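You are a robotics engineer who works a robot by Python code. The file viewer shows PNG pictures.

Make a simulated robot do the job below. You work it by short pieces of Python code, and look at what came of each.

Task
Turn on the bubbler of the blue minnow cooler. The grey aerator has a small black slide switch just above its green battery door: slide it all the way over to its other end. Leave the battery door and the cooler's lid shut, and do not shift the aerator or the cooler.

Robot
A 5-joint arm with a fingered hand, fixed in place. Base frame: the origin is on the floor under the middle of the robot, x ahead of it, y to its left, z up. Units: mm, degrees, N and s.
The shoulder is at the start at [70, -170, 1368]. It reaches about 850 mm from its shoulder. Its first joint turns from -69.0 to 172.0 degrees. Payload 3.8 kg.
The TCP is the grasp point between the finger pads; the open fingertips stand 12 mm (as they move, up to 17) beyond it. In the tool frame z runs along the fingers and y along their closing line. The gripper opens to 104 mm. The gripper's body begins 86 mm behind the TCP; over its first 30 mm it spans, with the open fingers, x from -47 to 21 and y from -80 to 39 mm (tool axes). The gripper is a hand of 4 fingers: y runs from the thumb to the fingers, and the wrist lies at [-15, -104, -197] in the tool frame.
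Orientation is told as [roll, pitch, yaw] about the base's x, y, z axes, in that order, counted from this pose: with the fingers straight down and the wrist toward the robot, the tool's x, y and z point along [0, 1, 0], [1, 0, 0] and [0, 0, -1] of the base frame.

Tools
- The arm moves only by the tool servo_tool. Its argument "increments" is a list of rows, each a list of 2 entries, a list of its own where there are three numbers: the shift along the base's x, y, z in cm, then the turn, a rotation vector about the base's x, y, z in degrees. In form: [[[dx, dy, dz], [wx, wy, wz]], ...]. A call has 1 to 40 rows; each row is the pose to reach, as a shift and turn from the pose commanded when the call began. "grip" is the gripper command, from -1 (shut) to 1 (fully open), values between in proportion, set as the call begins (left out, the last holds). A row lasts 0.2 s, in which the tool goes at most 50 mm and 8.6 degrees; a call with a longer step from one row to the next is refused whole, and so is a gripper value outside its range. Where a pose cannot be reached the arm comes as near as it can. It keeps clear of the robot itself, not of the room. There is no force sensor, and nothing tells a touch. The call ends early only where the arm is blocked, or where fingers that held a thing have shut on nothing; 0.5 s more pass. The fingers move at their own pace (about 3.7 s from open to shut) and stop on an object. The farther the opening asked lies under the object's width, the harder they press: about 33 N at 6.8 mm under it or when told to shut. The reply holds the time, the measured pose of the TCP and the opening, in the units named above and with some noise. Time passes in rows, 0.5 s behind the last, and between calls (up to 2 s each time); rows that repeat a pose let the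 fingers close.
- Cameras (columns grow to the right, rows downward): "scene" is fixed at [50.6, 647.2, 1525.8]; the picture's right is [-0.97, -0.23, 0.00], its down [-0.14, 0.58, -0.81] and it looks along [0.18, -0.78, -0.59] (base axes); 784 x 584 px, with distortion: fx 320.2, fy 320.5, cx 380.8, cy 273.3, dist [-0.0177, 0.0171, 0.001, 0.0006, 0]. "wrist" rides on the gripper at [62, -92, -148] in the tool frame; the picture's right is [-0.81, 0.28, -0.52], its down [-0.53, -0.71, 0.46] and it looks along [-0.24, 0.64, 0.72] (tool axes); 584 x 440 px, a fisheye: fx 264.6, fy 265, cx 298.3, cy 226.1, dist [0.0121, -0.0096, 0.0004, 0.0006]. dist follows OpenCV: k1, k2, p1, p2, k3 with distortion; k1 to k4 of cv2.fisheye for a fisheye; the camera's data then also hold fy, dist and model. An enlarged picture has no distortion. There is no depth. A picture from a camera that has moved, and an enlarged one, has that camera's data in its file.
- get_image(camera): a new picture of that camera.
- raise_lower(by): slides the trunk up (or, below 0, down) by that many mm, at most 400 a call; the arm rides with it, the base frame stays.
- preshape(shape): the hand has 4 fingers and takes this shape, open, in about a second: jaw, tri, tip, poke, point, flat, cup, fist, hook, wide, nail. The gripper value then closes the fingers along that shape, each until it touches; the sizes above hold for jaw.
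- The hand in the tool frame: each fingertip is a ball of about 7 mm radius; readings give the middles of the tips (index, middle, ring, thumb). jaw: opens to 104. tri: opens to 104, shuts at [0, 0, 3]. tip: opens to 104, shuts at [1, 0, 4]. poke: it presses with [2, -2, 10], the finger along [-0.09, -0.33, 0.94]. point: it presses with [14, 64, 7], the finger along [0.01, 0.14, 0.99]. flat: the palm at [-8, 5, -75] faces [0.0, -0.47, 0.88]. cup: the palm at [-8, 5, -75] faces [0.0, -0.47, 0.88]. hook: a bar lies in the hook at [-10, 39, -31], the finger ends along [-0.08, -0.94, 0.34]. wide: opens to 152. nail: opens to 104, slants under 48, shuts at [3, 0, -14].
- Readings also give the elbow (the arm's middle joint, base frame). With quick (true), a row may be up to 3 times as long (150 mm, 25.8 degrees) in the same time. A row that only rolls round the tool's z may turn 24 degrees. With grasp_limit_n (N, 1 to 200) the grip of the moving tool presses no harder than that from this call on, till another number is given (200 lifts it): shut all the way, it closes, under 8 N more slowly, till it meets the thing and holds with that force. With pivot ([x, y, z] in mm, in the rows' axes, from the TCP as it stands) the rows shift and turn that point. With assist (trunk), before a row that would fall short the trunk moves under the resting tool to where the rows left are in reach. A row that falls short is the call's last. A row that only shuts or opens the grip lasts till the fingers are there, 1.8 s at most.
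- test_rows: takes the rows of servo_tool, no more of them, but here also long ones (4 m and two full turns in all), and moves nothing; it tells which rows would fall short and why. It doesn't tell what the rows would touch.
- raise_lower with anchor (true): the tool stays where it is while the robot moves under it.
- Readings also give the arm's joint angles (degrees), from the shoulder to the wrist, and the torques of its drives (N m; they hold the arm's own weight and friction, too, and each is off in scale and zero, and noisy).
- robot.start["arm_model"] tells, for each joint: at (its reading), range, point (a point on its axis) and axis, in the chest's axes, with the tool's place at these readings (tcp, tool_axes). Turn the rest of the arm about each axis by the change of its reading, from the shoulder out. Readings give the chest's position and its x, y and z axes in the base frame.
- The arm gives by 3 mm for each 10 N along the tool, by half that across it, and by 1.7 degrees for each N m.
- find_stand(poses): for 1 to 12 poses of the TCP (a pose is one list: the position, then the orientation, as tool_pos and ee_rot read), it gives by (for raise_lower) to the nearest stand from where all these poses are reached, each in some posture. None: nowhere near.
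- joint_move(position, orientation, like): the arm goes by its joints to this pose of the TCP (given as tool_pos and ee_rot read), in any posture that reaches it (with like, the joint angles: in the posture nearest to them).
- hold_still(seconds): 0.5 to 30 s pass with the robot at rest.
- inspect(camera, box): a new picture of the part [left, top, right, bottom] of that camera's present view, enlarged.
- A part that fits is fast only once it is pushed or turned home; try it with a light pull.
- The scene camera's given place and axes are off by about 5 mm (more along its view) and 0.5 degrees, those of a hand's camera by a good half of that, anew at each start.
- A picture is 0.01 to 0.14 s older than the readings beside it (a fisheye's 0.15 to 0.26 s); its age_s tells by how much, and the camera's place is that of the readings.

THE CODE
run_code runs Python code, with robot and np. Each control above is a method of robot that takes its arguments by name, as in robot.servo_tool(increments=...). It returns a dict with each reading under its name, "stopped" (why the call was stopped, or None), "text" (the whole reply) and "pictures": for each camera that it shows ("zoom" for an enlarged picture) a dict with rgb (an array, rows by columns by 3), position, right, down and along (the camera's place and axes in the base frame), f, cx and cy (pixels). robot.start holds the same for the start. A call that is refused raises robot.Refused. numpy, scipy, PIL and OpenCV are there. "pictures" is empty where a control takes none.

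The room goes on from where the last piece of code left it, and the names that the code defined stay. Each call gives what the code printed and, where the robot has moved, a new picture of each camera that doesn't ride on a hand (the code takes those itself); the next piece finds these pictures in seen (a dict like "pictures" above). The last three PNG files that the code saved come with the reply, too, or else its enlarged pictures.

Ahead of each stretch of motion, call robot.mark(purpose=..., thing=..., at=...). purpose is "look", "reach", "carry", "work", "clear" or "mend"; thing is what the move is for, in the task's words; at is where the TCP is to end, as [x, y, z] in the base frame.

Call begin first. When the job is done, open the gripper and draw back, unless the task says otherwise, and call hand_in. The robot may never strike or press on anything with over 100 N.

Request:
begin()

```text
The code runs in /workdir/runs/start0.
time_s: 0.0
tool_pos: [400.6, -280.6, 1028.5]
ee_rot: [0.0, 0.0, 0.0]
finger_gap: 103.6
shape: jaw
fingertips: [[5.8, 58.1, 3.0], [-10.8, 59.1, 3.5], [-28.2, 59.2, 0.2], [-0.4, -58.8, 2.1]]
joint angles: [-53.0, 127.0, 0.0, 135.5, 0.0, -45.5, 127.1]
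joint torques: [10.88, 8.5, -0.25, 0.7, -0.05, -0.19, 0.01]
elbow: [249.9, -439.1, 1466.0]
trunk travel left (down, up): [-820.0, 120.0]
chest position: [0.8, -0.2, 1367.8]
chest axes: [[1.0, 0.0, 0.0], [0.0, 1.0, 0.0002], [0.0, -0.0002, 1.0]]
at 0 s; pictures: scene
```

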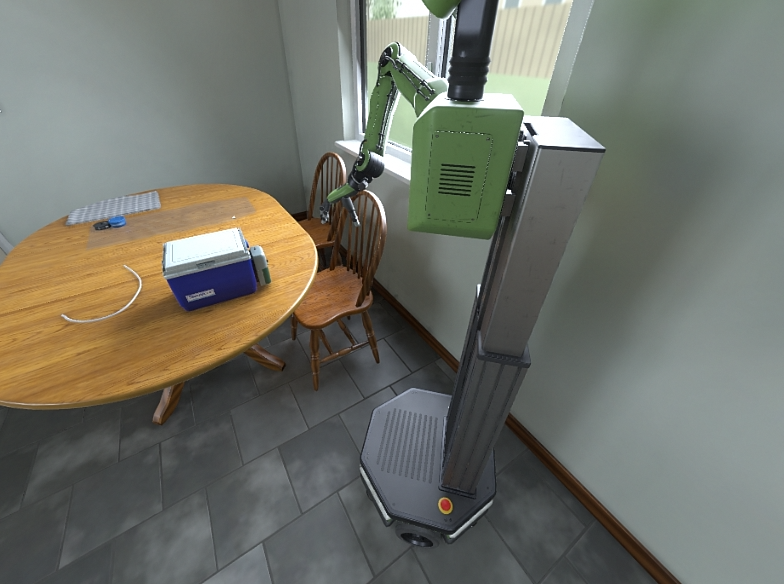

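```python
from PIL import Image
print(robot.start.keys())
print(robot.start['arm_model'])
r=robot.inspect(camera='scene', box=[150,200,310,320])
z=r['pictures']['zoom']; print({k:v for k,v in z.items() if k!='rgb'}, z['rgb'].shape)
Image.fromarray(z['rgb']).save('a.png')
r2=robot.inspect(camera='scene', box=[230,235,290,295])
z2=r2['pictures']['zoom']; print({k:v for k,v in z2.items() if k!='rgb'}, z2['rgb'].shape)
Image.fromarray(z2['rgb']).save('b.png')
w=robot.get_image(camera='wrist')
w0=w['pictures']['wrist']; print({k:v for k,v in w0.items() if k!='rgb'})
Image.fromarray(w0['rgb']).save('c.png')
```

```text
dict_keys(['stopped', 'text', 'time_s', 'tool_pos', 'ee_rot', 'finger_gap', 'shape', 'fingertips', 'joint angles', 'joint torques', 'elbow', 'trunk travel left (down, up)', 'chest position', 'chest axes', 'pictures', 'arm_model'])
{'at': [-53.0, 127.05, 0.0, 135.47, 0.0, -45.47, 127.05], 'range': [[-66.0, 170.0], [-23.0, 147.0], [0.0, 0.0], [2.0, 144.0], [0.0, 0.0], [-115.0, 115.0], [-172.0, 172.0]], 'point': [[69.9, -100.1, 0.1], [69.9, -169.3, 0.1], [119.0, -250.5, 37.1], [251.1, -440.2, 99.6], [281.0, -405.2, 16.0], [296.3, -295.6, -141.8], [329.4, -295.6, -185.7]], 'axis': [[0.0, -1.0, 0.0002], [-0.6019, 0.0002, 0.7986], [0.0, 0.0, 0.0], [0.6374, 0.6026, 0.4802], [0.0, 0.0, 0.0], [0.6374, 0.6026, 0.4802], [0.6019, -0.0002, -0.7986]], 'slides': [False, False, False, False, False, False, False], 'tcp': [400.7, -280.6, -339.0], 'tool_axes': [[0.0001, 1.0, -0.0002], [1.0, -0.0001, 0.0], [0.0, -0.0002, -1.0]]}
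{'position': array([  50.6,  647.2, 1525.8]), 'right': array([-0.9735, -0.2289,  0.    ]), 'down': array([-0.1355,  0.5764, -0.8058]), 'along': array([ 0.1845, -0.7844, -0.5921]), 'f': 1552.8, 'cx': 1126.8, 'cy': 358.2, 'age_s': 0.049} (585, 784, 3)
{'position': array([  50.6,  647.2, 1525.8]), 'right': array([-0.9735, -0.2289,  0.    ]), 'down': array([-0.1355,  0.5764, -0.8058]), 'along': array([ 0.1845, -0.7844, -0.5921]), 'f': 3110.1, 'cx': 1568.9, 'cy': 374.0, 'age_s': 0.049} (585, 784, 3)
{'position': array([ 307.6, -218.5, 1176.3]), 'right': array([ 0.2748, -0.8099,  0.5181]), 'down': array([-0.7133, -0.533 , -0.455 ]), 'along': array([ 0.6447, -0.2446, -0.7243]), 'f': 264.6, 'cx': 298.3, 'cy': 226.1, 'fy': 265.0, 'dist': array([ 0.0121, -0.0096,  0.0004,  0.0006]), 'model': 'fisheye', 'age_s': 0.201}
at 0 s; pictures: a.png, b.png, c.png
```

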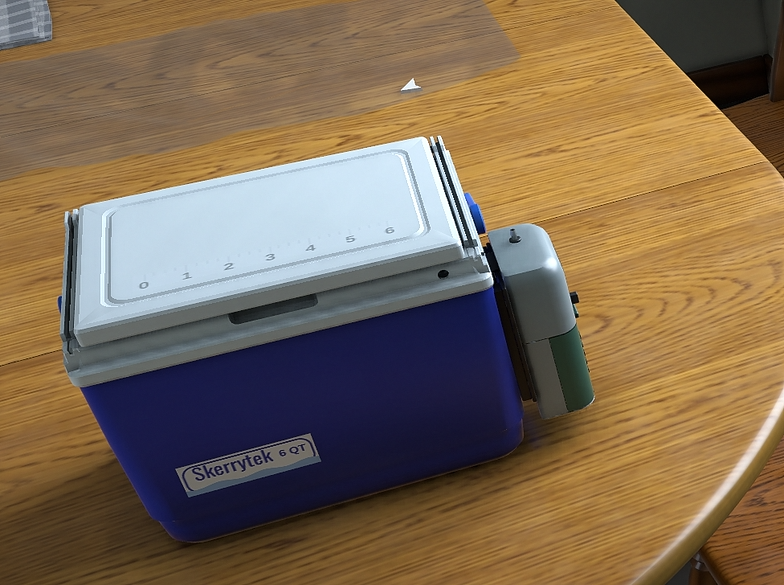

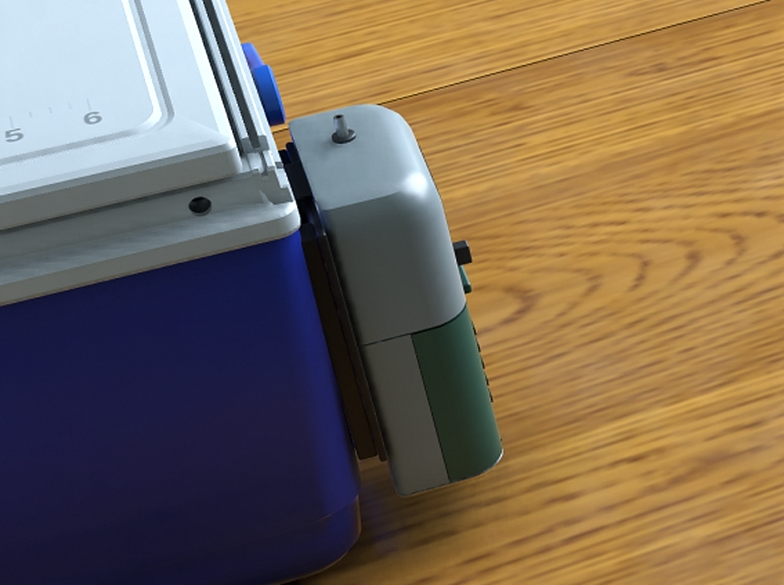

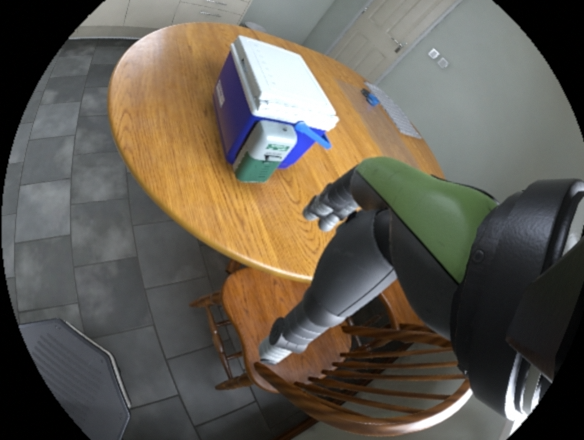

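```python
r=robot.inspect(camera='wrist', box=[215,105,315,195])
wz=r['pictures']['zoom']; print({k:v for k,v in wz.items() if k!='rgb'}, wz['rgb'].shape)
Image.fromarray(wz['rgb']).save('a.png')
r=robot.inspect(camera='wrist', box=[250,138,298,174])
wz2=r['pictures']['zoom']; print({k:v for k,v in wz2.items() if k!='rgb'}, wz2['rgb'].shape)
Image.fromarray(wz2['rgb']).save('b.png')
print(r['text'])
```

```text
{'position': array([ 307.6, -218.5, 1176.3]), 'right': array([ 0.2748, -0.8099,  0.5181]), 'down': array([-0.7133, -0.533 , -0.455 ]), 'along': array([ 0.6447, -0.2446, -0.7243]), 'f': 1396.8, 'cx': 489.0, 'cy': 729.5, 'age_s': 0.201} (584, 584, 3)
{'position': array([ 307.6, -218.5, 1176.3]), 'right': array([ 0.2748, -0.8099,  0.5181]), 'down': array([-0.7133, -0.533 , -0.455 ]), 'along': array([ 0.6447, -0.2446, -0.7243]), 'f': 2178.6, 'cx': 501.3, 'cy': 888.7, 'age_s': 0.201} (584, 584, 3)
8.23 times; it has an f, cx and cy of its own
at 0 s; pictures: a.png, b.png
```

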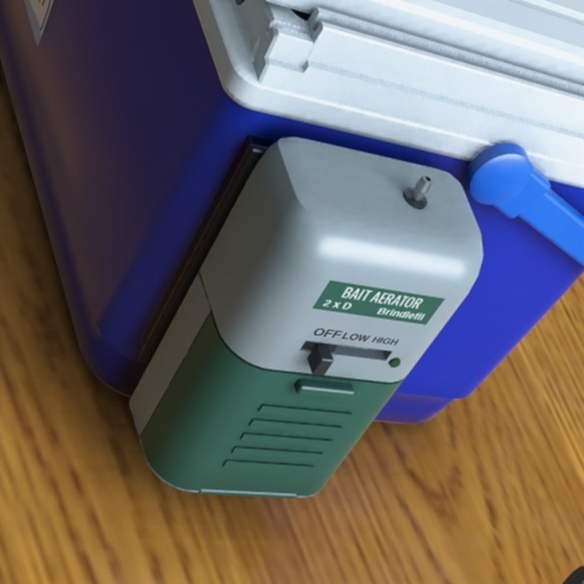

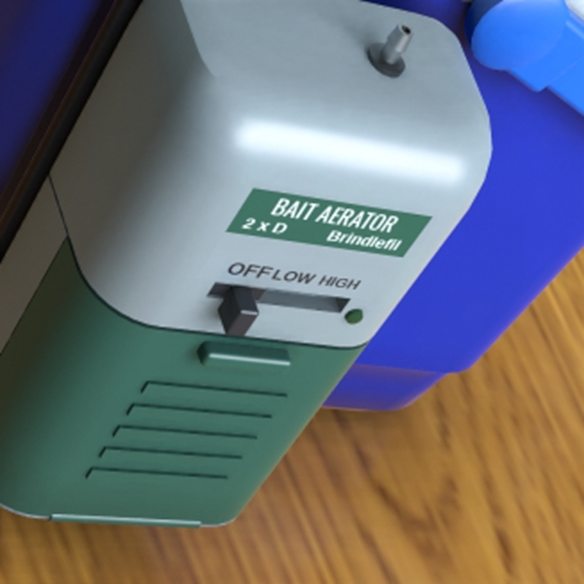

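```python
def ray(p,u,v):
    d=p['along']+p['right']*(u-p['cx'])/p['f']+p['down']*(v-p['cy'])/p.get('fy',p['f'])
    return np.array(p['position'],float), d/np.linalg.norm(d)
def tri(*rs):
    A=np.zeros((3,3));b=np.zeros(3)
    for o,d in rs:
        M=np.eye(3)-np.outer(d,d);A+=M;b+=M@o
    x=np.linalg.solve(A,b)
    return x,[float(np.linalg.norm((np.eye(3)-np.outer(d,d))@(x-o))) for o,d in rs]
def proj(p,X):
    q=np.array(X,float)-p['position']; zz=q@p['along']
    return np.array([p['cx']+p['f']*(q@p['right'])/zz,p['cy']+p.get('fy',p['f'])*(q@p['down'])/zz])
np.set_printoptions(precision=2,suppress=True)
print('nozzle tip',tri(ray(z2,340,117),ray(wz2,405,31)))
print('nozzle base',tri(ray(z2,344,135),ray(wz2,386,60)))
print('knob',tri(ray(z2,468,251),ray(wz2,241,322)))
r=robot.inspect(camera='scene', box=[255,253,279,271])
z3=r['pictures']['zoom']; print(r['text'])
Image.fromarray(z3['rgb']).save('a.png')
r=robot.inspect(camera='wrist', box=[200,25,350,195])
wz3=r['pictures']['zoom']; print(r['text'])
Image.fromarray(wz3['rgb']).resize((1168,1168),Image.LANCZOS).save('b.png')
Image.fromarray(wz2['rgb']).crop((180,240,400,400)).resize((1100,800),Image.BICUBIC).save('c.png')
```

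```text
nozzle tip (array([ 727.94, -217.84,  913.74]), [0.9753197046816643, 0.9753197046817657])
nozzle base (array([ 728.3 , -217.9 ,  905.44]), [0.7015003321733887, 0.7015003321734294])
knob (array([ 691.12, -222.89,  854.76]), [0.2597558957880601, 0.25975589578830843])
15.05 times; it has an f, cx and cy of its own
2.49 times; it has an f, cx and cy of its own
at 0 s; pictures: a.png, b.png, c.png
```

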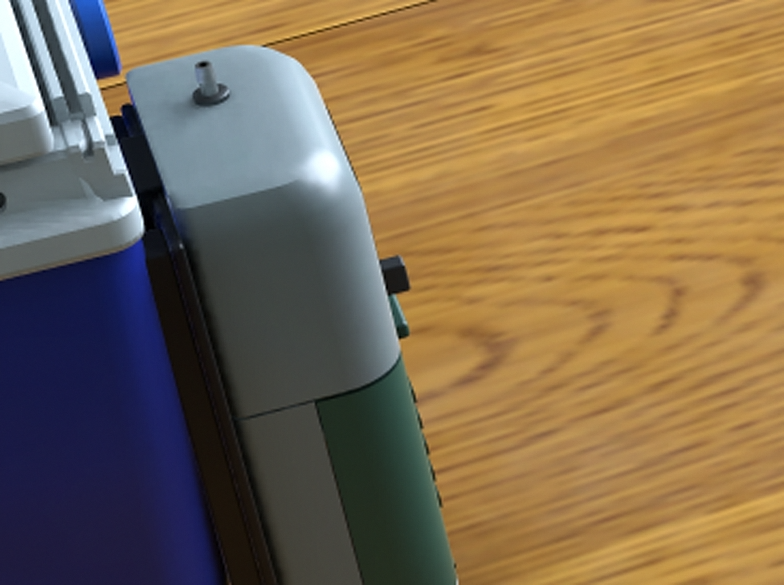

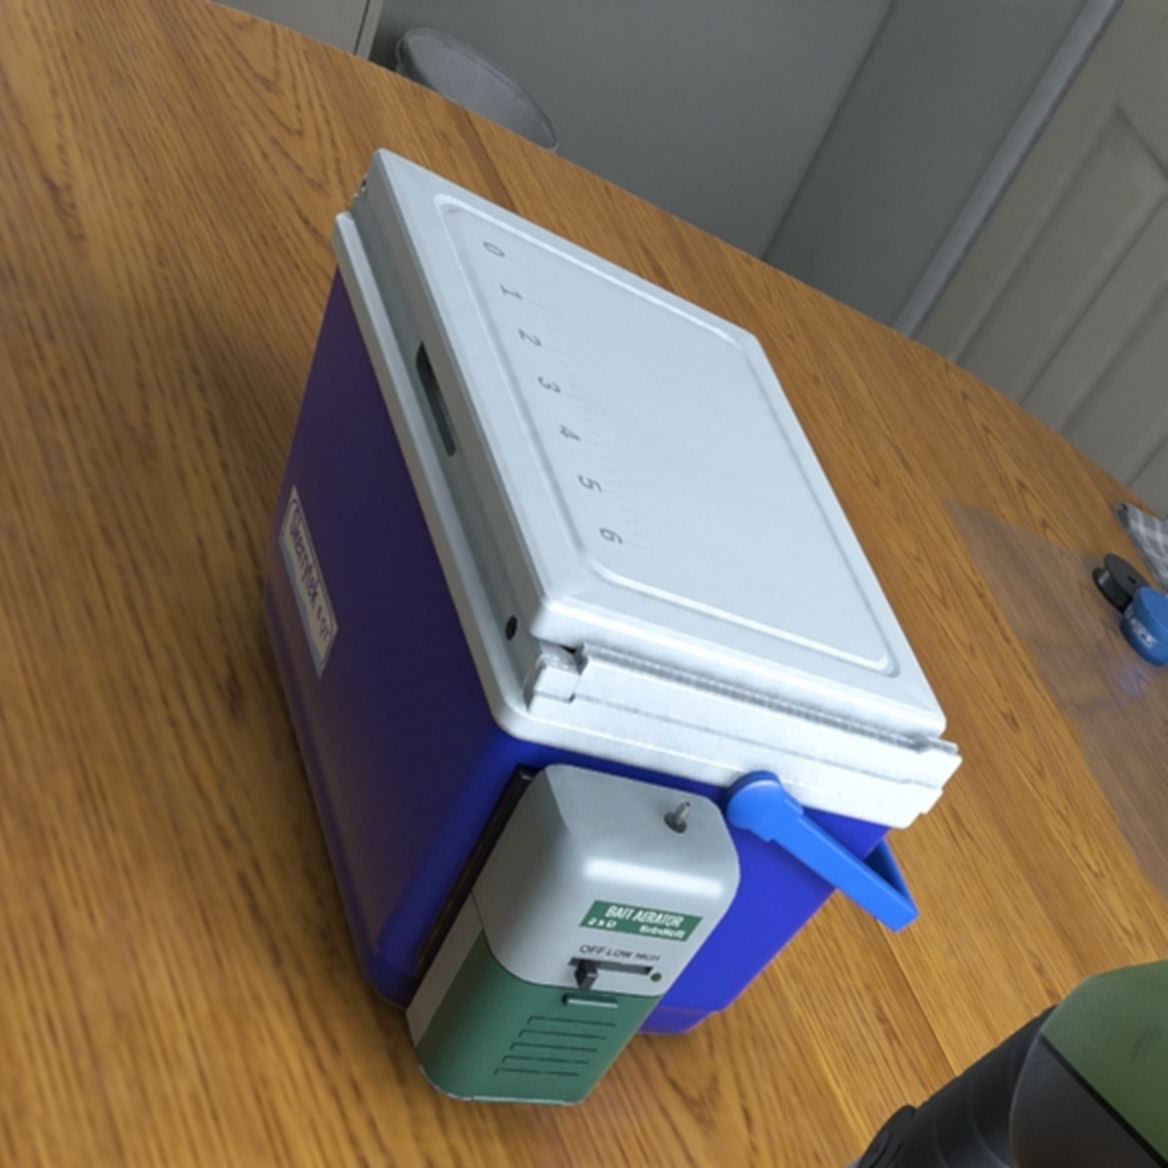

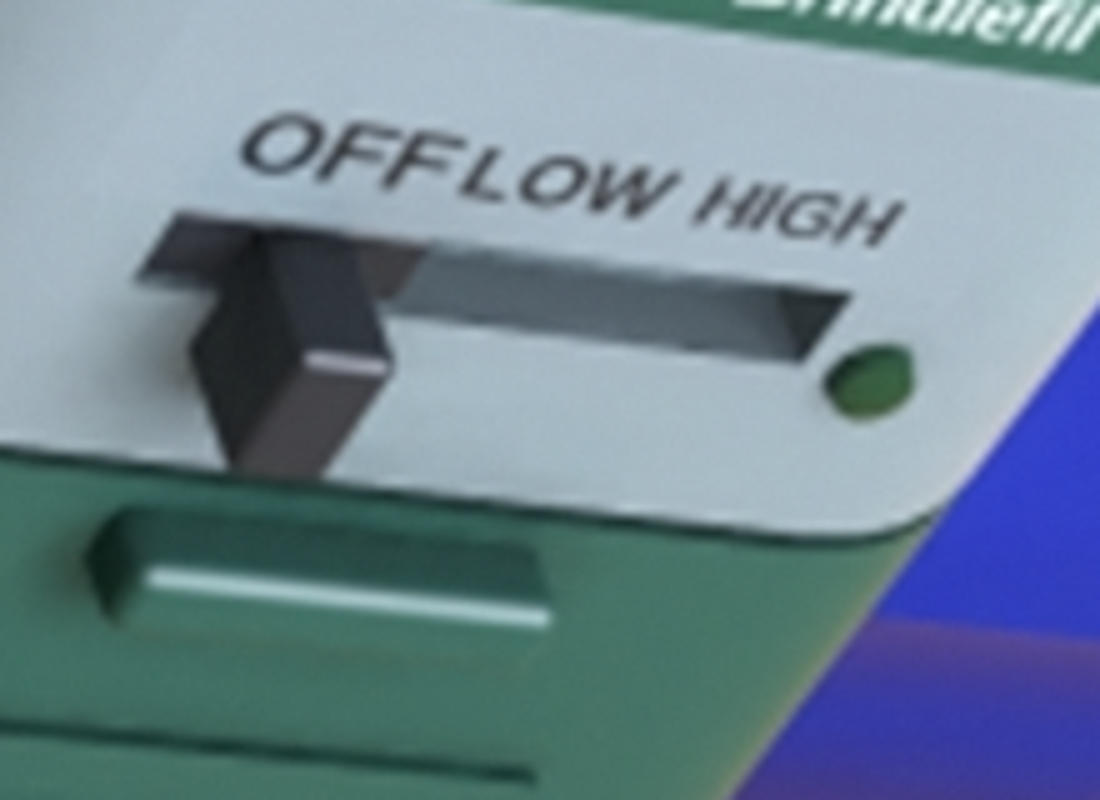

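```python
S=[(143,285),(187,275),(229,266),(270,257),(310,247),(351,239),(390,230),(443,273),(176,469),(188,497),(312,433),(321,461)]
W=[(493,250),(511,293),(529,338),(549,384),(569,433),(590,484),(611,536),(511,628),(293,486),(279,541),(337,625),(320,676)]
P=[]
for s,w_ in zip(S,W):
    x,e=tri(ray(z,*s),ray(wz3,w_[0]/2-.25,w_[1]/2-.25));P.append(x);print(x,e[0])
P=np.array(P)
d=P[0]-P[6];print(np.degrees(np.arctan2(d[1],d[0])),np.linalg.norm(d))
def hit(r,p0,n):
    o,d=r;n=np.array(n,float);return o+d*((np.array(p0)-o)@n)/(d@n)
# headings from horizontal lines
def head(p,a,b,zz):
    A=hit(ray(p,*a),[0,0,zz],[0,0,1]);B=hit(ray(p,*b),[0,0,zz],[0,0,1]);d=B-A
    return A,B,np.degrees(np.arctan2(d[1],d[0])),np.linalg.norm(d)
print(head(z,(390,230),(143,285),945))
print(head(wz3,(305.5,268),(246.5,125),945))
print(head(wz2,(253,188),(433,217),880))
print(head(wz2,(226,232),(408,256),870))
c=lambda u,v:(180+u/5-.4,240+v/5-.4)
print(head(wz2,c(178,210),c(853,293),858))
print(head(wz2,(148,381),(287,394),830))
print(head(wz2,(91,468),(227,477),800))
print(head(wz3,(530/2,632/2),(940/2,735/2),935))
```

```text
[891.25 -46.47 950.17] 0.955826017966359
[870.91 -63.52 950.44] 1.0484234010793196
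[851.44 -80.19 950.12] 1.1122954888540697
[832.37 -97.06 949.93] 1.3415307649371613
[ 813.22 -114.13  949.91] 0.9409331436957115
[ 793.35 -131.21  949.35] 1.3467485765413092
[ 773.84 -148.03  949.26] 1.2141534479615121
[ 733.08 -139.14  923.8 ] 0.37322369662296107
[883.75  -4.5  824.2 ] 0.33462733136540734
[885.34  -4.95 797.21] 0.04760004757675938
[817.3  -60.84 825.11] 1.1835372823516033
[819.04 -60.72 798.42] 0.9206946804442647
40.86164974295763 155.2385415295389
(array([ 777.31, -152.19,  945.  ]), array([897.16, -51.45, 945.  ]), np.float64(40.04878932245753), np.float64(156.5620534892963))
(array([ 785.31, -146.88,  945.  ]), array([907.17, -42.37, 945.  ]), np.float64(40.61865098739928), np.float64(160.53461974365945))
(array([ 699.62, -209.6 ,  880.  ]), array([ 730.14, -245.59,  880.  ]), np.float64(-49.69892675106266), np.float64(47.187929796829316))
(array([ 694.8 , -209.86,  870.  ]), array([ 726.45, -245.98,  870.  ]), np.float64(-48.777666437489906), np.float64(48.02514648372082))
(array([ 693.73, -213.58,  858.  ]), array([ 716.89, -240.47,  858.  ]), np.float64(-49.26656381412798), np.float64(35.48592309516164))
(array([ 685.5, -213.1,  830. ]), array([ 709.4 , -241.13,  830.  ]), np.float64(-49.53650115806186), np.float64(36.83697626920128))
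(array([ 682.2 , -212.93,  800.  ]), array([ 706.02, -240.91,  800.  ]), np.float64(-49.59123534751952), np.float64(36.7440472185217))
(array([ 719.95, -147.67,  935.  ]), array([ 852.76, -287.17,  935.  ]), np.float64(-46.40903653361809), np.float64(192.61560366819884))
at 0 s; pictures: none, as the robot has not moved
```

```python
from scipy.spatial.transform import Rotation as Rot
from scipy.optimize import least_squares
th=np.radians(40.6)
nin=np.array([np.cos(th),np.sin(th),0]); nout=-nin; sdir=np.array([np.sin(th),-np.cos(th),0]); up=np.array([0,0,1.])
TL,e=tri(ray(z3,405,263),ray(wz2,*c(305,357)));print('TL',TL,e)
BL,e=tri(ray(z3,410,290),ray(wz2,*c(232,475)));print('BL',BL,e)
TR,e=tri(ray(z3,400,256),ray(wz2,*c(393,364)));print('TR',TR,e)
loc=lambda X:np.array([(X-TL)@sdir,(X-TL)@nout,(X-TL)@up])
TLw=hit(ray(wz2,*c(305,357)),TL,nin)
for nm,uv in dict(TL=(305,357),TR=(393,364),BL=(232,475),BR=(322,482)).items(): print(nm,loc(hit(ray(wz2,*c(*uv)),TL,nin)))
for nm,uv in dict(rootTL=(265,232),rootBL=(190,345)).items(): print(nm,loc(hit(ray(wz2,*c(*uv)),TLw,sdir)))
for dep in (7,8,9,10):
    F=TL+nin*dep
    print(dep,{nm:loc(hit(ray(wz2,*c(*uv)),F,nin)).round(1).tolist() for nm,uv in dict(sTL=(178,210),sBL=(135,282),sTR=(853,293),sBR=(803,365),plateR=(430,243),led=(870,380),seam=(400,488),tabTL=(125,508),tabTR=(530,548)).items()})
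print('tab',loc(tri(ray(z3,406,327),ray(wz2,*c(148,575)))[0]))
am=robot.start['arm_model']
q0=np.array(am['at']);pts=np.array(am['point']);axs=np.array(am['axis'])
R0=np.array(am['tool_axes']).T
def fk(q,h=1367.8,allp=False):
    R=np.eye(3);t=np.zeros(3);out=[]
    for i in range(7):
        out.append(R@pts[i]+t+[0,0,h])
        if np.linalg.norm(axs[i])<.5: continue
        Ri=Rot.from_rotvec(axs[i]/np.linalg.norm(axs[i])*np.radians(q[i]-q0[i])).as_matrix()
        t=t+R@(pts[i]-Ri@pts[i]);R=R@Ri
    p=R@np.array(am['tcp'])+t+[0,0,h]
    return (p,R@R0,out) if allp else (p,R@R0)
Rb=np.array([[0,1,0],[1,0,0],[0,0,-1.]]).T
def rpy(R): return Rot.from_matrix(R@Rb.T).as_euler('xyz',degrees=True)
def Rof(e): return Rot.from_euler('xyz',e,degrees=True).as_matrix()@Rb
print(fk(q0))
print(fk(np.zeros(7),allp=True))
```

```text
TL [ 689.08 -221.49  858.89] [0.28729152072098957, 0.28729152072113234]
BL [ 689.73 -221.71  850.51] [0.24041286995270073, 0.24041286995287003]
TR [ 692.51 -224.8   858.43] [0.43132442006007854, 0.43132442006012517]
TL [ 0.04 -0.    0.35]
TR [4.41 0.   0.55]
BL [ 0.31  0.   -7.69]
BR [ 4.83 -0.   -7.51]
rootTL [ 0.04 -6.66  0.58]
rootBL [ 0.04 -6.72 -7.15]
7 {'sTL': [-4.4, -7.0, 0.9], 'sBL': [-4.2, -7.0, -3.9], 'sTR': [30.8, -7.0, 1.0], 'sBR': [30.9, -7.0, -4.1], 'plateR': [8.5, -7.0, 0.8], 'led': [34.9, -7.0, -4.5], 'seam': [15.1, -7.0, -15.2], 'tabTL': [2.3, -7.0, -18.5], 'tabTR': [23.7, -7.0, -18.4]}
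8 {'sTL': [-3.5, -8.0, -0.2], 'sBL': [-3.4, -8.0, -5.0], 'sTR': [31.8, -8.0, -0.1], 'sBR': [31.9, -8.0, -5.2], 'plateR': [9.3, -8.0, -0.3], 'led': [35.8, -8.0, -5.6], 'seam': [16.0, -8.0, -16.4], 'tabTL': [3.1, -8.0, -19.7], 'tabTR': [24.6, -8.0, -19.5]}
9 {'sTL': [-2.7, -9.0, -1.2], 'sBL': [-2.6, -9.0, -6.1], 'sTR': [32.7, -9.0, -1.2], 'sBR': [32.8, -9.0, -6.3], 'plateR': [10.2, -9.0, -1.3], 'led': [36.8, -9.0, -6.7], 'seam': [16.9, -9.0, -17.5], 'tabTL': [4.0, -9.0, -20.8], 'tabTR': [25.6, -9.0, -20.6]}
10 {'sTL': [-1.9, -10.0, -2.3], 'sBL': [-1.7, -10.0, -7.2], 'sTR': [33.7, -10.0, -2.2], 'sBR': [33.8, -10.0, -7.3], 'plateR': [11.1, -10.0, -2.4], 'led': [37.8, -10.0, -7.8], 'seam': [17.8, -10.0, -18.6], 'tabTL': [4.9, -10.0, -22.0], 'tabTR': [26.5, -10.0, -21.8]}
tab [  2.4   -3.44 -19.44]
(array([ 400.7, -280.6, 1028.8]), array([[ 0.,  1.,  0.],
       [ 1., -0., -0.],
       [-0.,  0., -1.]]))
(array([  34.61, -154.51,  524.66]), array([[ 0. ,  0.8, -0.6],
       [ 1. , -0. , -0. ],
       [-0. , -0.6, -0.8]]), [array([  69.9, -100.1, 1367.9]), array([  69.91, -169.3 , 1367.91]), array([  69.94, -169.45, 1266.06]), array([  99.6 , -169.4 , 1028.44]), array([  69.96, -169.42,  937.72]), array([  69.92, -169.48,  744.98]), array([  69.93, -169.51,  690.  ])])
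at 0 s; pictures: none, as the robot has not moved
```

```python
r=robot.inspect(camera='scene', box=[260,130,420,330]); zc=r['pictures']['zoom']
Image.fromarray(zc['rgb']).resize((zc['rgb'].shape[1]*2,zc['rgb'].shape[0]*2),Image.LANCZOS).save('a.png');print(zc['rgb'].shape)
Image.fromarray(w0['rgb']).resize((1168,880),Image.LANCZOS).save('b.png')
import cv2
def fray(p,u,v):
    K=np.array([[p['f'],0,p['cx']],[0,p['fy'],p['cy']],[0,0,1.]])
    if p.get('model')=='fisheye':
        x=(u-p['cx'])/p['f'];y=(v-p['cy'])/p['fy'];td=np.hypot(x,y);t=td
        k=p['dist']
        for _ in range(20): t=td/(1+k[0]*t**2+k[1]*t**4+k[2]*t**6+k[3]*t**8)
        d=p['along']*np.cos(t)+(p['right']*x+p['down']*y)/td*np.sin(t)
    else:
        x,y=cv2.undistortPoints(np.array([[[u,v]]],float),K,np.array(p['dist']))[0,0]
        d=p['along']+p['right']*x+p['down']*y
    return np.array(p['position'],float),d/np.linalg.norm(d)
s0=robot.start['pictures']['scene']
```

```text
(585, 784, 3)
at 0 s; pictures: a.png, b.png
```

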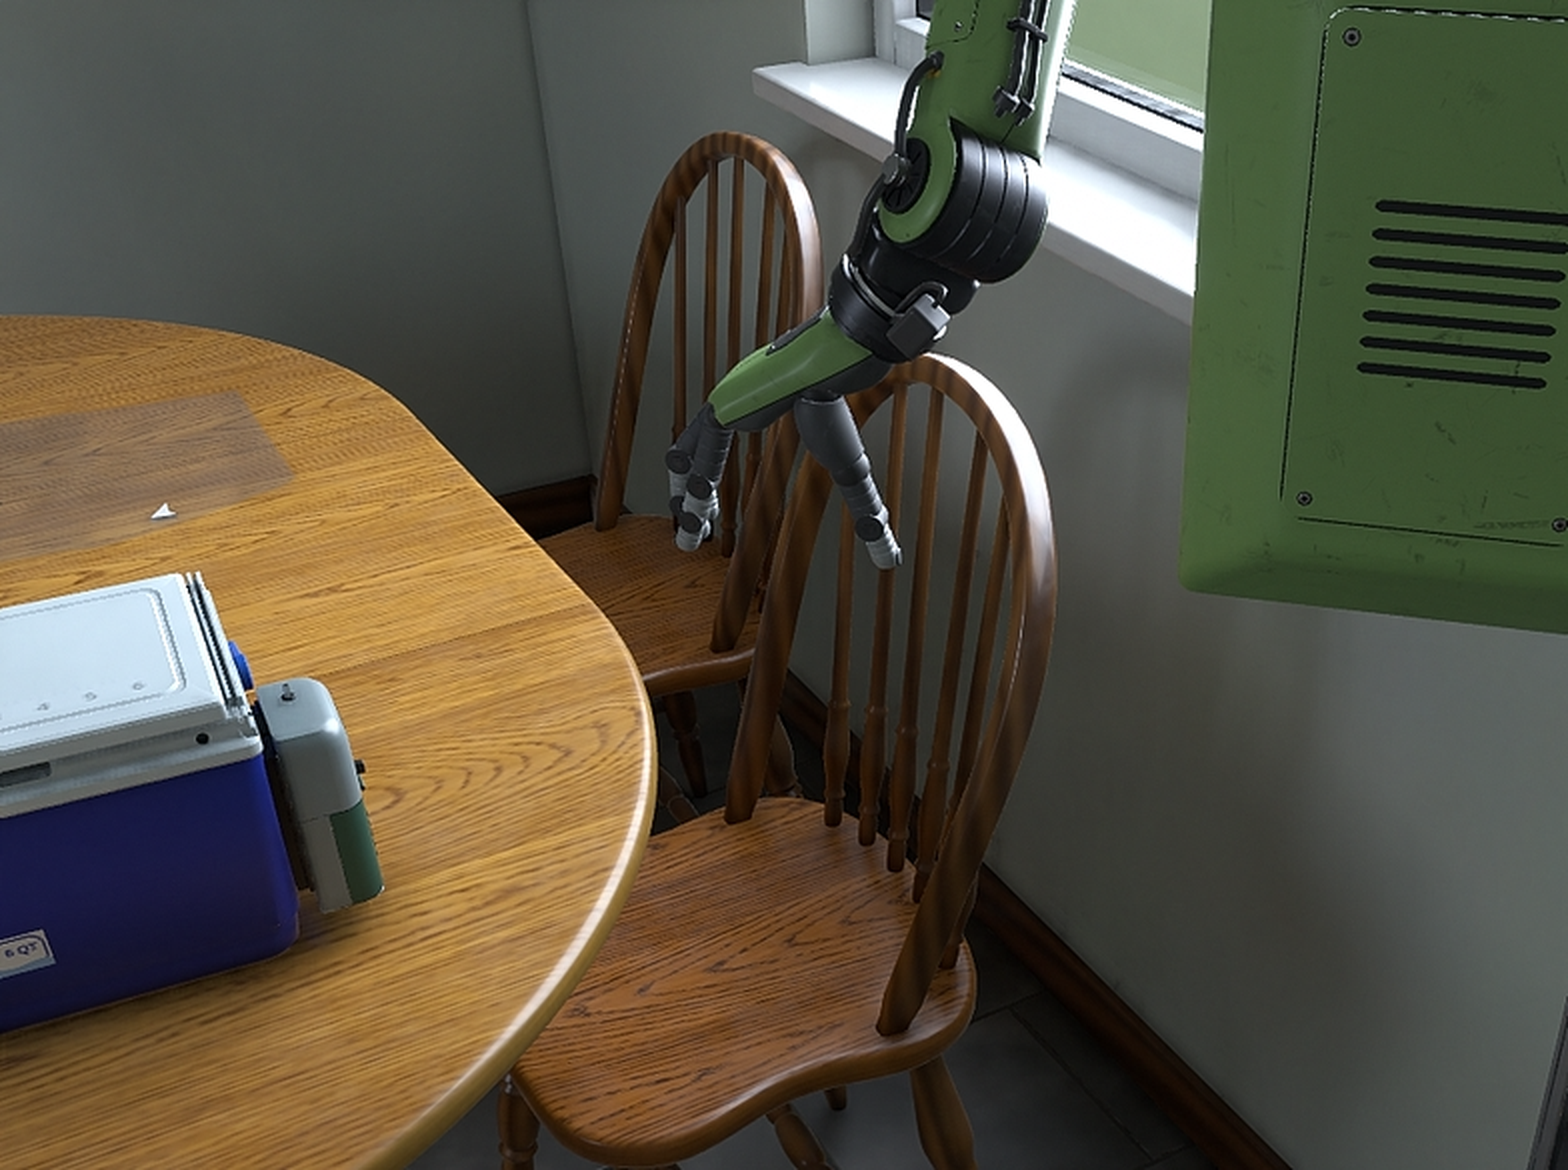

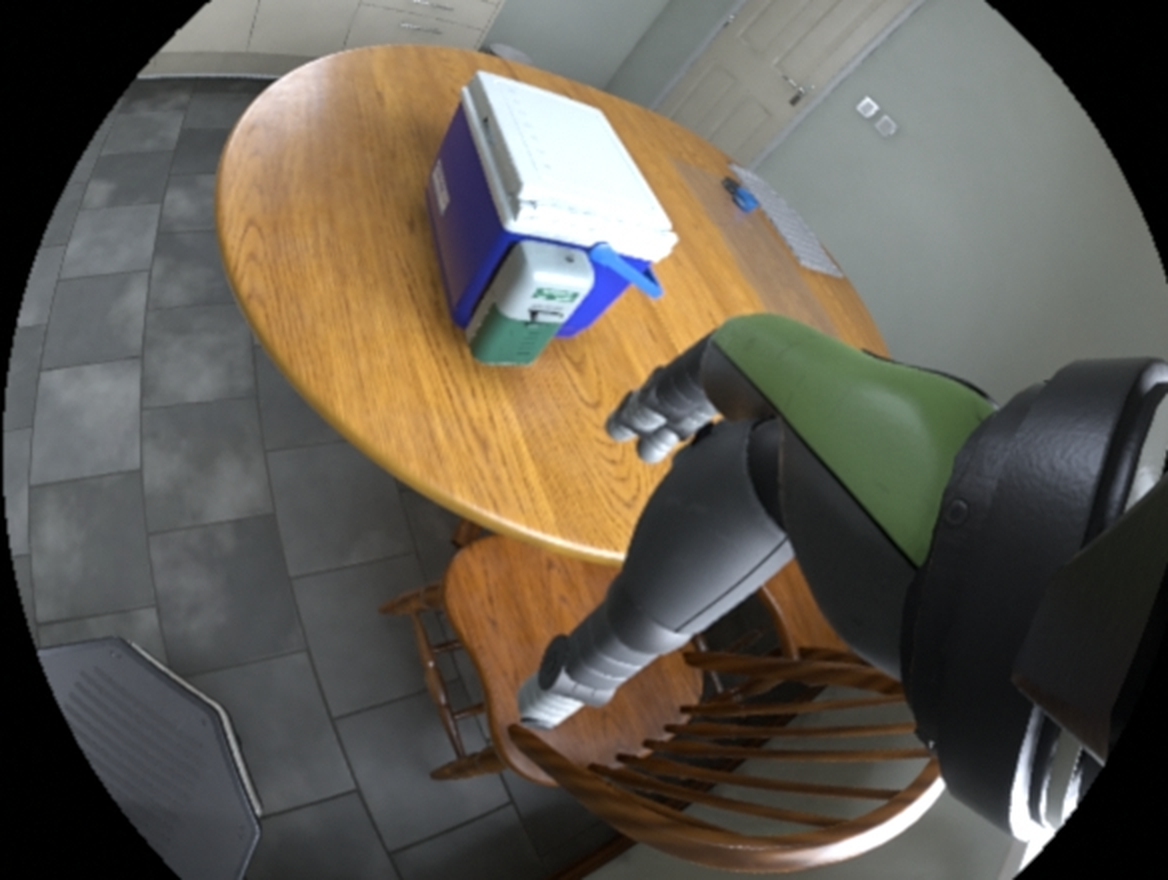

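```python
h2=lambda p:(p[0]/2-.25,p[1]/2-.25)
print(tri(ray(zc,*h2((890,1028))),fray(w0,*h2((515,732)))))
print(tri(ray(zc,*h2((738,818))),fray(w0,*h2((690,657)))))
wc=np.array([(515,732),(580,780),(650,825),(720,848),(790,856),(860,838),(915,800),(945,765),(955,730),(905,688),(800,668),(690,657)],float)
wcd=np.concatenate([np.linspace(wc[i],wc[i+1],20) for i in range(7)])
for sp in [(960,880),(1010,740),(1035,600),(1020,470),(980,400),(925,368)]:
    res=[tri(ray(zc,*h2(sp)),fray(w0,*h2(p))) for p in wcd]
    k=int(np.argmin([e[0] for x,e in res]));print(sp,wcd[k],res[k])
print('table?',tri(ray(z,190,541),ray(wz3,*h2((268,622)))))
for p in [(600,930),(650,740),(520,1050),(610,620)]: print('edge',hit(ray(zc,*h2(p)),[0,0,755],up))
# fingertip checks
tp=np.array(robot.start['tool_pos']);ft=np.array(robot.start['fingertips'])
for f in ft: print(proj(zc,tp+Rb@f)*2)
def fproj(p,X):
    q=np.array(X,float)-p['position'];x,y,zz=q@p['right'],q@p['down'],q@p['along'];r=np.hypot(x,y);t=np.arctan2(r,zz);k=p['dist']
    td=t*(1+k[0]*t**2+k[1]*t**4+k[2]*t**6+k[3]*t**8);return np.array([p['cx']+p['f']*td*x/r,p['cy']+p['fy']*td*y/r])
for f in ft: print(fproj(w0,tp+Rb@f)*2)
rng=np.array(am['range']);idx=[0,1,3,5,6]
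def full(x):
    q=np.zeros(7);q[idx]=x[:5];return q
K0=TLw+sdir*2.25-up*4   # knob tip-face centre
tipc=np.array([14,63,0.])
goal=K0-sdir*10+nout*1
def Rtool(az,pitch,roll=0):
    R=Rot.from_euler('z',az,degrees=True).as_matrix()@Rot.from_euler('y',-(90-pitch),degrees=True).as_matrix()@Rb
    return R@Rot.from_rotvec(np.array([0,.6019,.7986])*np.radians(roll)).as_matrix()
def ik6(p,R,x0):
    def f(x):
        pp,RR=fk(full(x),x[5]);return np.r_[pp-p,Rot.from_matrix(RR@R.T).as_rotvec()*300]
    return least_squares(f,x0,bounds=(np.r_[rng[idx,0],548],np.r_[rng[idx,1],1487]),x_scale=[1,1,1,1,1,8])
for az in (0,10,20,30,40):
  for pitch in (40,50,60):
    R=Rtool(az,pitch);s=ik6(goal-R@tipc,R,np.r_[q0[idx],1200])
    o=fk(full(s.x),s.x[5],True)[2]
    print(az,pitch,s.x.round(0),round(s.cost,2),'elbow',o[3].round(0),'wrist',o[5].round(0))
```

```text
(array([ 435.83, -503.71,  434.56]), [4.828234953246529, 4.828234953246509])
(array([ 687.36, -792.74,  415.18]), [1.9137226458231247, 1.913722645823395])
(960, 880) [573.16 774.95] (array([ 383.8 , -538.55,  579.83]), [0.31707536555954824, 0.3170753655593428])
(1010, 740) [638.95 817.89] (array([ 344.2 , -551.15,  716.67]), [0.4572197860374077, 0.4572197860374206])
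(1035, 600) [731.05 849.26] (array([ 326.79, -564.64,  837.21]), [0.22751066303672476, 0.22751066303672646])
(1020, 470) [830.53 845.58] (array([ 332.15, -537.53,  955.25]), [0.08584659717208867, 0.08584659717214992])
(980, 400) [874.47 828.  ] (array([ 330.71, -423.31, 1055.08]), [0.05697869055023454, 0.05697869055027133])
(925, 368) [613.16 801.32] (array([ 309.94, -233.44, 1153.2 ]), [0.03114771307629292, 0.031147713076384597])
table? (array([902.16,  -5.28, 748.74]), [2.3369001197840826, 2.336900119783958])
edge [ 538.06 -213.01  755.  ]
edge [ 593.67 -432.63  755.  ]
edge [538.34 -94.79 755.  ]
edge [ 696.16 -595.07  755.  ]
[706.09 526.19]
[714.71 514.35]
[724.41 496.59]
[900.46 541.16]
[618.16 430.2 ]
[649.12 450.34]
[684.86 468.15]
[537.81 709.52]
0 40 [ -7. 147. 120. -31. 148. 713.] 2358.03 elbow [ 134. -354.  993.] wrist [ 380. -291.  864.]
0 50 [-12. 147. 120. -28. 148. 780.] 1556.95 elbow [ 159. -354. 1052.] wrist [ 393. -291.  901.]
0 60 [-19. 147. 119. -25. 148. 853.] 1323.93 elbow [ 190. -354. 1113.] wrist [ 408. -293.  940.]
10 40 [ -2. 147. 115. -18. 147. 676.] 3204.56 elbow [ 111. -354.  959.] wrist [ 377. -304.  871.]
10 50 [ -7. 147. 114. -13. 146. 731.] 1819.01 elbow [ 132. -354. 1011.] wrist [ 394. -307.  907.]
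10 60 [-12. 147. 112.  -9. 144. 797.] 1138.79 elbow [ 160. -354. 1069.] wrist [ 413. -311.  944.]
20 40 [  1.  98. 122. -12.  98. 817.] 5663.32 elbow [  99. -505.  865.] wrist [ 355. -381.  851.]
20 50 [ -4. 147. 108.  -1. 143. 702.] 3704.3 elbow [ 117. -354.  985.] wrist [ 392. -321.  916.]
20 60 [ -9. 147. 106.   4. 141. 760.] 2274.37 elbow [ 143. -354. 1037.] wrist [ 414. -326.  952.]
30 40 [ -0.  91. 118.  -0.  91. 840.] 6231.15 elbow [ 100. -509.  848.] wrist [ 364. -404.  845.]
30 50 [ -3. 115. 115.   3. 111. 810.] 5581.54 elbow [ 106. -476.  954.] wrist [ 374. -392.  902.]
30 60 [ -7. 133. 109.   9. 124. 802.] 4477.67 elbow [ 129. -416. 1030.] wrist [ 399. -370.  951.]
40 40 [ -0.  91. 113.  11.  90. 842.] 7881.44 elbow [ 100. -509.  846.] wrist [ 372. -424.  844.]
40 50 [ -4. 106. 112.  12. 100. 841.] 7472.58 elbow [ 105. -495.  935.] wrist [ 377. -419.  896.]
40 60 [ -8. 122. 108.  16. 109. 843.] 6777.59 elbow [ 123. -458. 1015.] wrist [ 395. -406.  946.]
at 0 s; pictures: none, as the robot has not moved
```

```python
shapes=dict(point=(np.array([14,63,0.]),np.array([0.01,0.14,0.99])),poke=(np.array([2.6,0.3,3.4]),np.array([-0.09,-0.33,0.94])))
cam=np.array([62,-92,-148.])
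def desc(x,sh):
    tc,fd=shapes[sh];p,R,o=fk(full(x),x[5],True);f=R@fd;cc=p+R@cam-K0
    return f"q {x.round(0)} faz {np.degrees(np.arctan2(f[1],f[0])):.0f} fpitch {-np.degrees(np.arcsin(f[2])):.0f} offn {np.degrees(np.arccos(f@nin)):.0f} n_tool {(R.T@nin).round(2)} s_tool {(R.T@sdir).round(2)} up_tool {(R.T@up).round(2)} cam(s,n,z) {np.array([cc@sdir,cc@nout,cc[2]]).round(0)} elbow {o[3].round(0)} wrist {o[5].round(0)}"
for sh in shapes:
  tc,fd=shapes[sh]
  print(sh)
  for h in (1368,1300,1200,1100,1050,1000):
    for q7 in (127,90):
      def f(y):
        x=np.r_[y,q7,h];p,R=fk(full(x),h)
        return np.r_[(p+R@tc-goal),(R@fd-(nin*.95-up*.3))*3]
      s=least_squares(f,q0[idx[:4]],bounds=(rng[idx[:4],0]+5,rng[idx[:4],1]-5))
      print(round(np.linalg.norm(s.fun[:3]),1),desc(np.r_[s.x,q7,h],sh))
```

```text
point
209.3 q [ -61.  142.  103.   -9.  127. 1368.] faz -112 fpitch 85 offn 95 n_tool [ 0.44  0.87 -0.21] s_tool [-0.89  0.45 -0.01] up_tool [-0.08 -0.19 -0.98] cam(s,n,z) [-130.  249.  300.] elbow [ 318. -378. 1472.] wrist [ 433. -358. 1212.]
216.3 q [ -61.  142.  103.  -12.   90. 1368.] faz -68 fpitch 66 offn 97 n_tool [-0.12  0.96 -0.26] s_tool [-0.92 -0.01  0.4 ] up_tool [-0.38 -0.29 -0.88] cam(s,n,z) [-117.  294.  280.] elbow [ 318. -378. 1472.] wrist [ 433. -358. 1212.]
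173.0 q [ -58.  142.  103.   -9.  127. 1300.] faz -83 fpitch 85 offn 92 n_tool [ 0.44  0.88 -0.17] s_tool [-0.89  0.45  0.01] up_tool [-0.09 -0.15 -0.98] cam(s,n,z) [-126.  242.  249.] elbow [ 313. -378. 1416.] wrist [ 438. -356. 1161.]
181.1 q [ -57.  142.  104.  -12.   90. 1300.] faz -60 fpitch 66 offn 94 n_tool [-0.11  0.97 -0.21] s_tool [-0.91 -0.01  0.42] up_tool [-0.41 -0.24 -0.88] cam(s,n,z) [-116.  284.  237.] elbow [ 310. -378. 1423.] wrist [ 437. -353. 1169.]
128.7 q [ -49.  142.  107.   -9.  127. 1200.] faz -22 fpitch 83 offn 87 n_tool [ 0.43  0.9  -0.07] s_tool [-0.9   0.43  0.06] up_tool [-0.08 -0.04 -1.  ] cam(s,n,z) [-130.  227.  201.] elbow [ 292. -378. 1352.] wrist [ 442. -345. 1112.]
136.9 q [ -48.  142.  108.  -12.   90. 1200.] faz -46 fpitch 63 offn 89 n_tool [-0.09  0.99 -0.12] s_tool [-0.89 -0.03  0.46] up_tool [-0.46 -0.14 -0.88] cam(s,n,z) [-118.  267.  185.] elbow [ 288. -378. 1358.] wrist [ 441. -342. 1120.]
94.2 q [ -40.  142.  110.   -9.  127. 1100.] faz -4 fpitch 76 offn 80 n_tool [0.42 0.91 0.04] s_tool [-0.9   0.41  0.12] up_tool [-0.09  0.08 -0.99] cam(s,n,z) [-135.  217.  157.] elbow [ 264. -378. 1286.] wrist [ 442. -336. 1068.]
102.4 q [ -38.  142.  111.  -12.   90. 1100.] faz -35 fpitch 59 offn 83 n_tool [-0.06  1.   -0.01] s_tool [-0.85 -0.05  0.52] up_tool [-0.52 -0.04 -0.85] cam(s,n,z) [-121.  255.  138.] elbow [ 259. -378. 1292.] wrist [ 439. -333. 1075.]
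81.0 q [ -35.  142.  111.   -9.  127. 1050.] faz -1 fpitch 72 offn 77 n_tool [0.41 0.91 0.09] s_tool [-0.91  0.39  0.16] up_tool [-0.1   0.15 -0.98] cam(s,n,z) [-138.  214.  137.] elbow [ 247. -378. 1252.] wrist [ 439. -332. 1046.]
89.2 q [ -33.  142.  112.  -12.   90. 1050.] faz -30 fpitch 56 offn 79 n_tool [-0.04  1.    0.04] s_tool [-0.83 -0.06  0.55] up_tool [-0.55  0.02 -0.83] cam(s,n,z) [-123.  251.  115.] elbow [ 242. -378. 1257.] wrist [ 436. -329. 1054.]
70.7 q [ -30.  142.  112.   -9.  127. 1000.] faz 0 fpitch 68 offn 74 n_tool [0.41 0.9  0.15] s_tool [-0.9   0.38  0.2 ] up_tool [-0.12  0.22 -0.97] cam(s,n,z) [-142.  213.  116.] elbow [ 229. -378. 1217.] wrist [ 435. -329. 1026.]
78.8 q [ -28.  142.  113.  -12.   90. 1000.] faz -27 fpitch 52 offn 76 n_tool [-0.01  1.    0.1 ] s_tool [-0.81 -0.07  0.59] up_tool [-0.59  0.07 -0.8 ] cam(s,n,z) [-125.  248.   94.] elbow [ 223. -378. 1221.] wrist [ 431. -326. 1033.]
poke
263.6 q [ -61.  142.  103.  -15.  127. 1368.] faz -141 fpitch 60 offn 120 n_tool [ 0.47  0.86 -0.18] s_tool [-0.87  0.49  0.08] up_tool [-0.16 -0.12 -0.98] cam(s,n,z) [-123.  246.  295.] elbow [ 318. -378. 1472.] wrist [ 433. -358. 1212.]
276.3 q [ -60.  142.  104.  -11.   90. 1368.] faz -100 fpitch 46 offn 123 n_tool [-0.14  0.96 -0.25] s_tool [-0.93 -0.03  0.37] up_tool [-0.35 -0.28 -0.89] cam(s,n,z) [-122.  292.  290.] elbow [ 315. -378. 1478.] wrist [ 432. -354. 1220.]
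228.6 q [ -56.  142.  105.  -15.  127. 1300.] faz -137 fpitch 63 offn 117 n_tool [ 0.47  0.87 -0.12] s_tool [-0.87  0.48  0.1 ] up_tool [-0.15 -0.06 -0.99] cam(s,n,z) [-124.  235.  257.] elbow [ 308. -378. 1426.] wrist [ 437. -351. 1173.]
241.4 q [ -54.  142.  106.  -10.   90. 1300.] faz -95 fpitch 47 offn 119 n_tool [-0.13  0.97 -0.19] s_tool [-0.92 -0.04  0.4 ] up_tool [-0.38 -0.22 -0.9 ] cam(s,n,z) [-123.  281.  251.] elbow [ 304. -378. 1433.] wrist [ 436. -347. 1183.]
184.4 q [ -47.  142.  108.  -15.  127. 1200.] faz -129 fpitch 69 offn 111 n_tool [ 0.46  0.89 -0.02] s_tool [-0.88  0.46  0.15] up_tool [-0.14  0.05 -0.99] cam(s,n,z) [-129.  221.  210.] elbow [ 286. -378. 1361.] wrist [ 440. -340. 1124.]
197.2 q [ -45.  142.  110.  -11.   90. 1200.] faz -87 fpitch 49 offn 114 n_tool [-0.11  0.99 -0.09] s_tool [-0.89 -0.06  0.44] up_tool [-0.43 -0.13 -0.89] cam(s,n,z) [-126.  266.  199.] elbow [ 281. -378. 1367.] wrist [ 438. -336. 1133.]
149.9 q [ -38.  142.  112.  -15.  127. 1100.] faz -111 fpitch 73 offn 105 n_tool [0.46 0.89 0.09] s_tool [-0.88  0.43  0.21] up_tool [-0.15  0.17 -0.97] cam(s,n,z) [-135.  212.  167.] elbow [ 256. -378. 1294.] wrist [ 437. -331. 1079.]
162.8 q [ -36.  142.  113.  -10.   90. 1100.] faz -77 fpitch 49 offn 108 n_tool [-0.08  1.    0.02] s_tool [-0.86 -0.08  0.5 ] up_tool [-0.5  -0.03 -0.87] cam(s,n,z) [-131.  256.  151.] elbow [ 250. -378. 1300.] wrist [ 434. -327. 1088.]
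136.7 q [ -33.  142.  113.  -15.  127. 1050.] faz -98 fpitch 75 offn 101 n_tool [0.45 0.88 0.14] s_tool [-0.88  0.41  0.25] up_tool [-0.16  0.24 -0.96] cam(s,n,z) [-138.  210.  146.] elbow [ 239. -378. 1259.] wrist [ 434. -327. 1058.]
149.6 q [ -31.  142.  114.  -10.   90. 1050.] faz -72 fpitch 49 offn 105 n_tool [-0.06  1.    0.07] s_tool [-0.84 -0.09  0.53] up_tool [-0.54  0.03 -0.84] cam(s,n,z) [-133.  253.  128.] elbow [ 232. -378. 1265.] wrist [ 429. -324. 1066.]
126.4 q [ -28.  142.  114.  -15.  127. 1000.] faz -82 fpitch 75 offn 98 n_tool [0.46 0.87 0.2 ] s_tool [-0.87  0.39  0.29] up_tool [-0.17  0.31 -0.94] cam(s,n,z) [-142.  209.  126.] elbow [ 220. -378. 1223.] wrist [ 429. -324. 1036.]
139.2 q [ -26.  142.  115.  -11.   90. 1000.] faz -67 fpitch 48 offn 102 n_tool [-0.04  0.99  0.13] s_tool [-0.82 -0.1   0.57] up_tool [-0.58  0.08 -0.81] cam(s,n,z) [-136.  251.  106.] elbow [ 213. -378. 1228.] wrist [ 424. -321. 1045.]
at 0 s; pictures: none, as the robot has not moved
```

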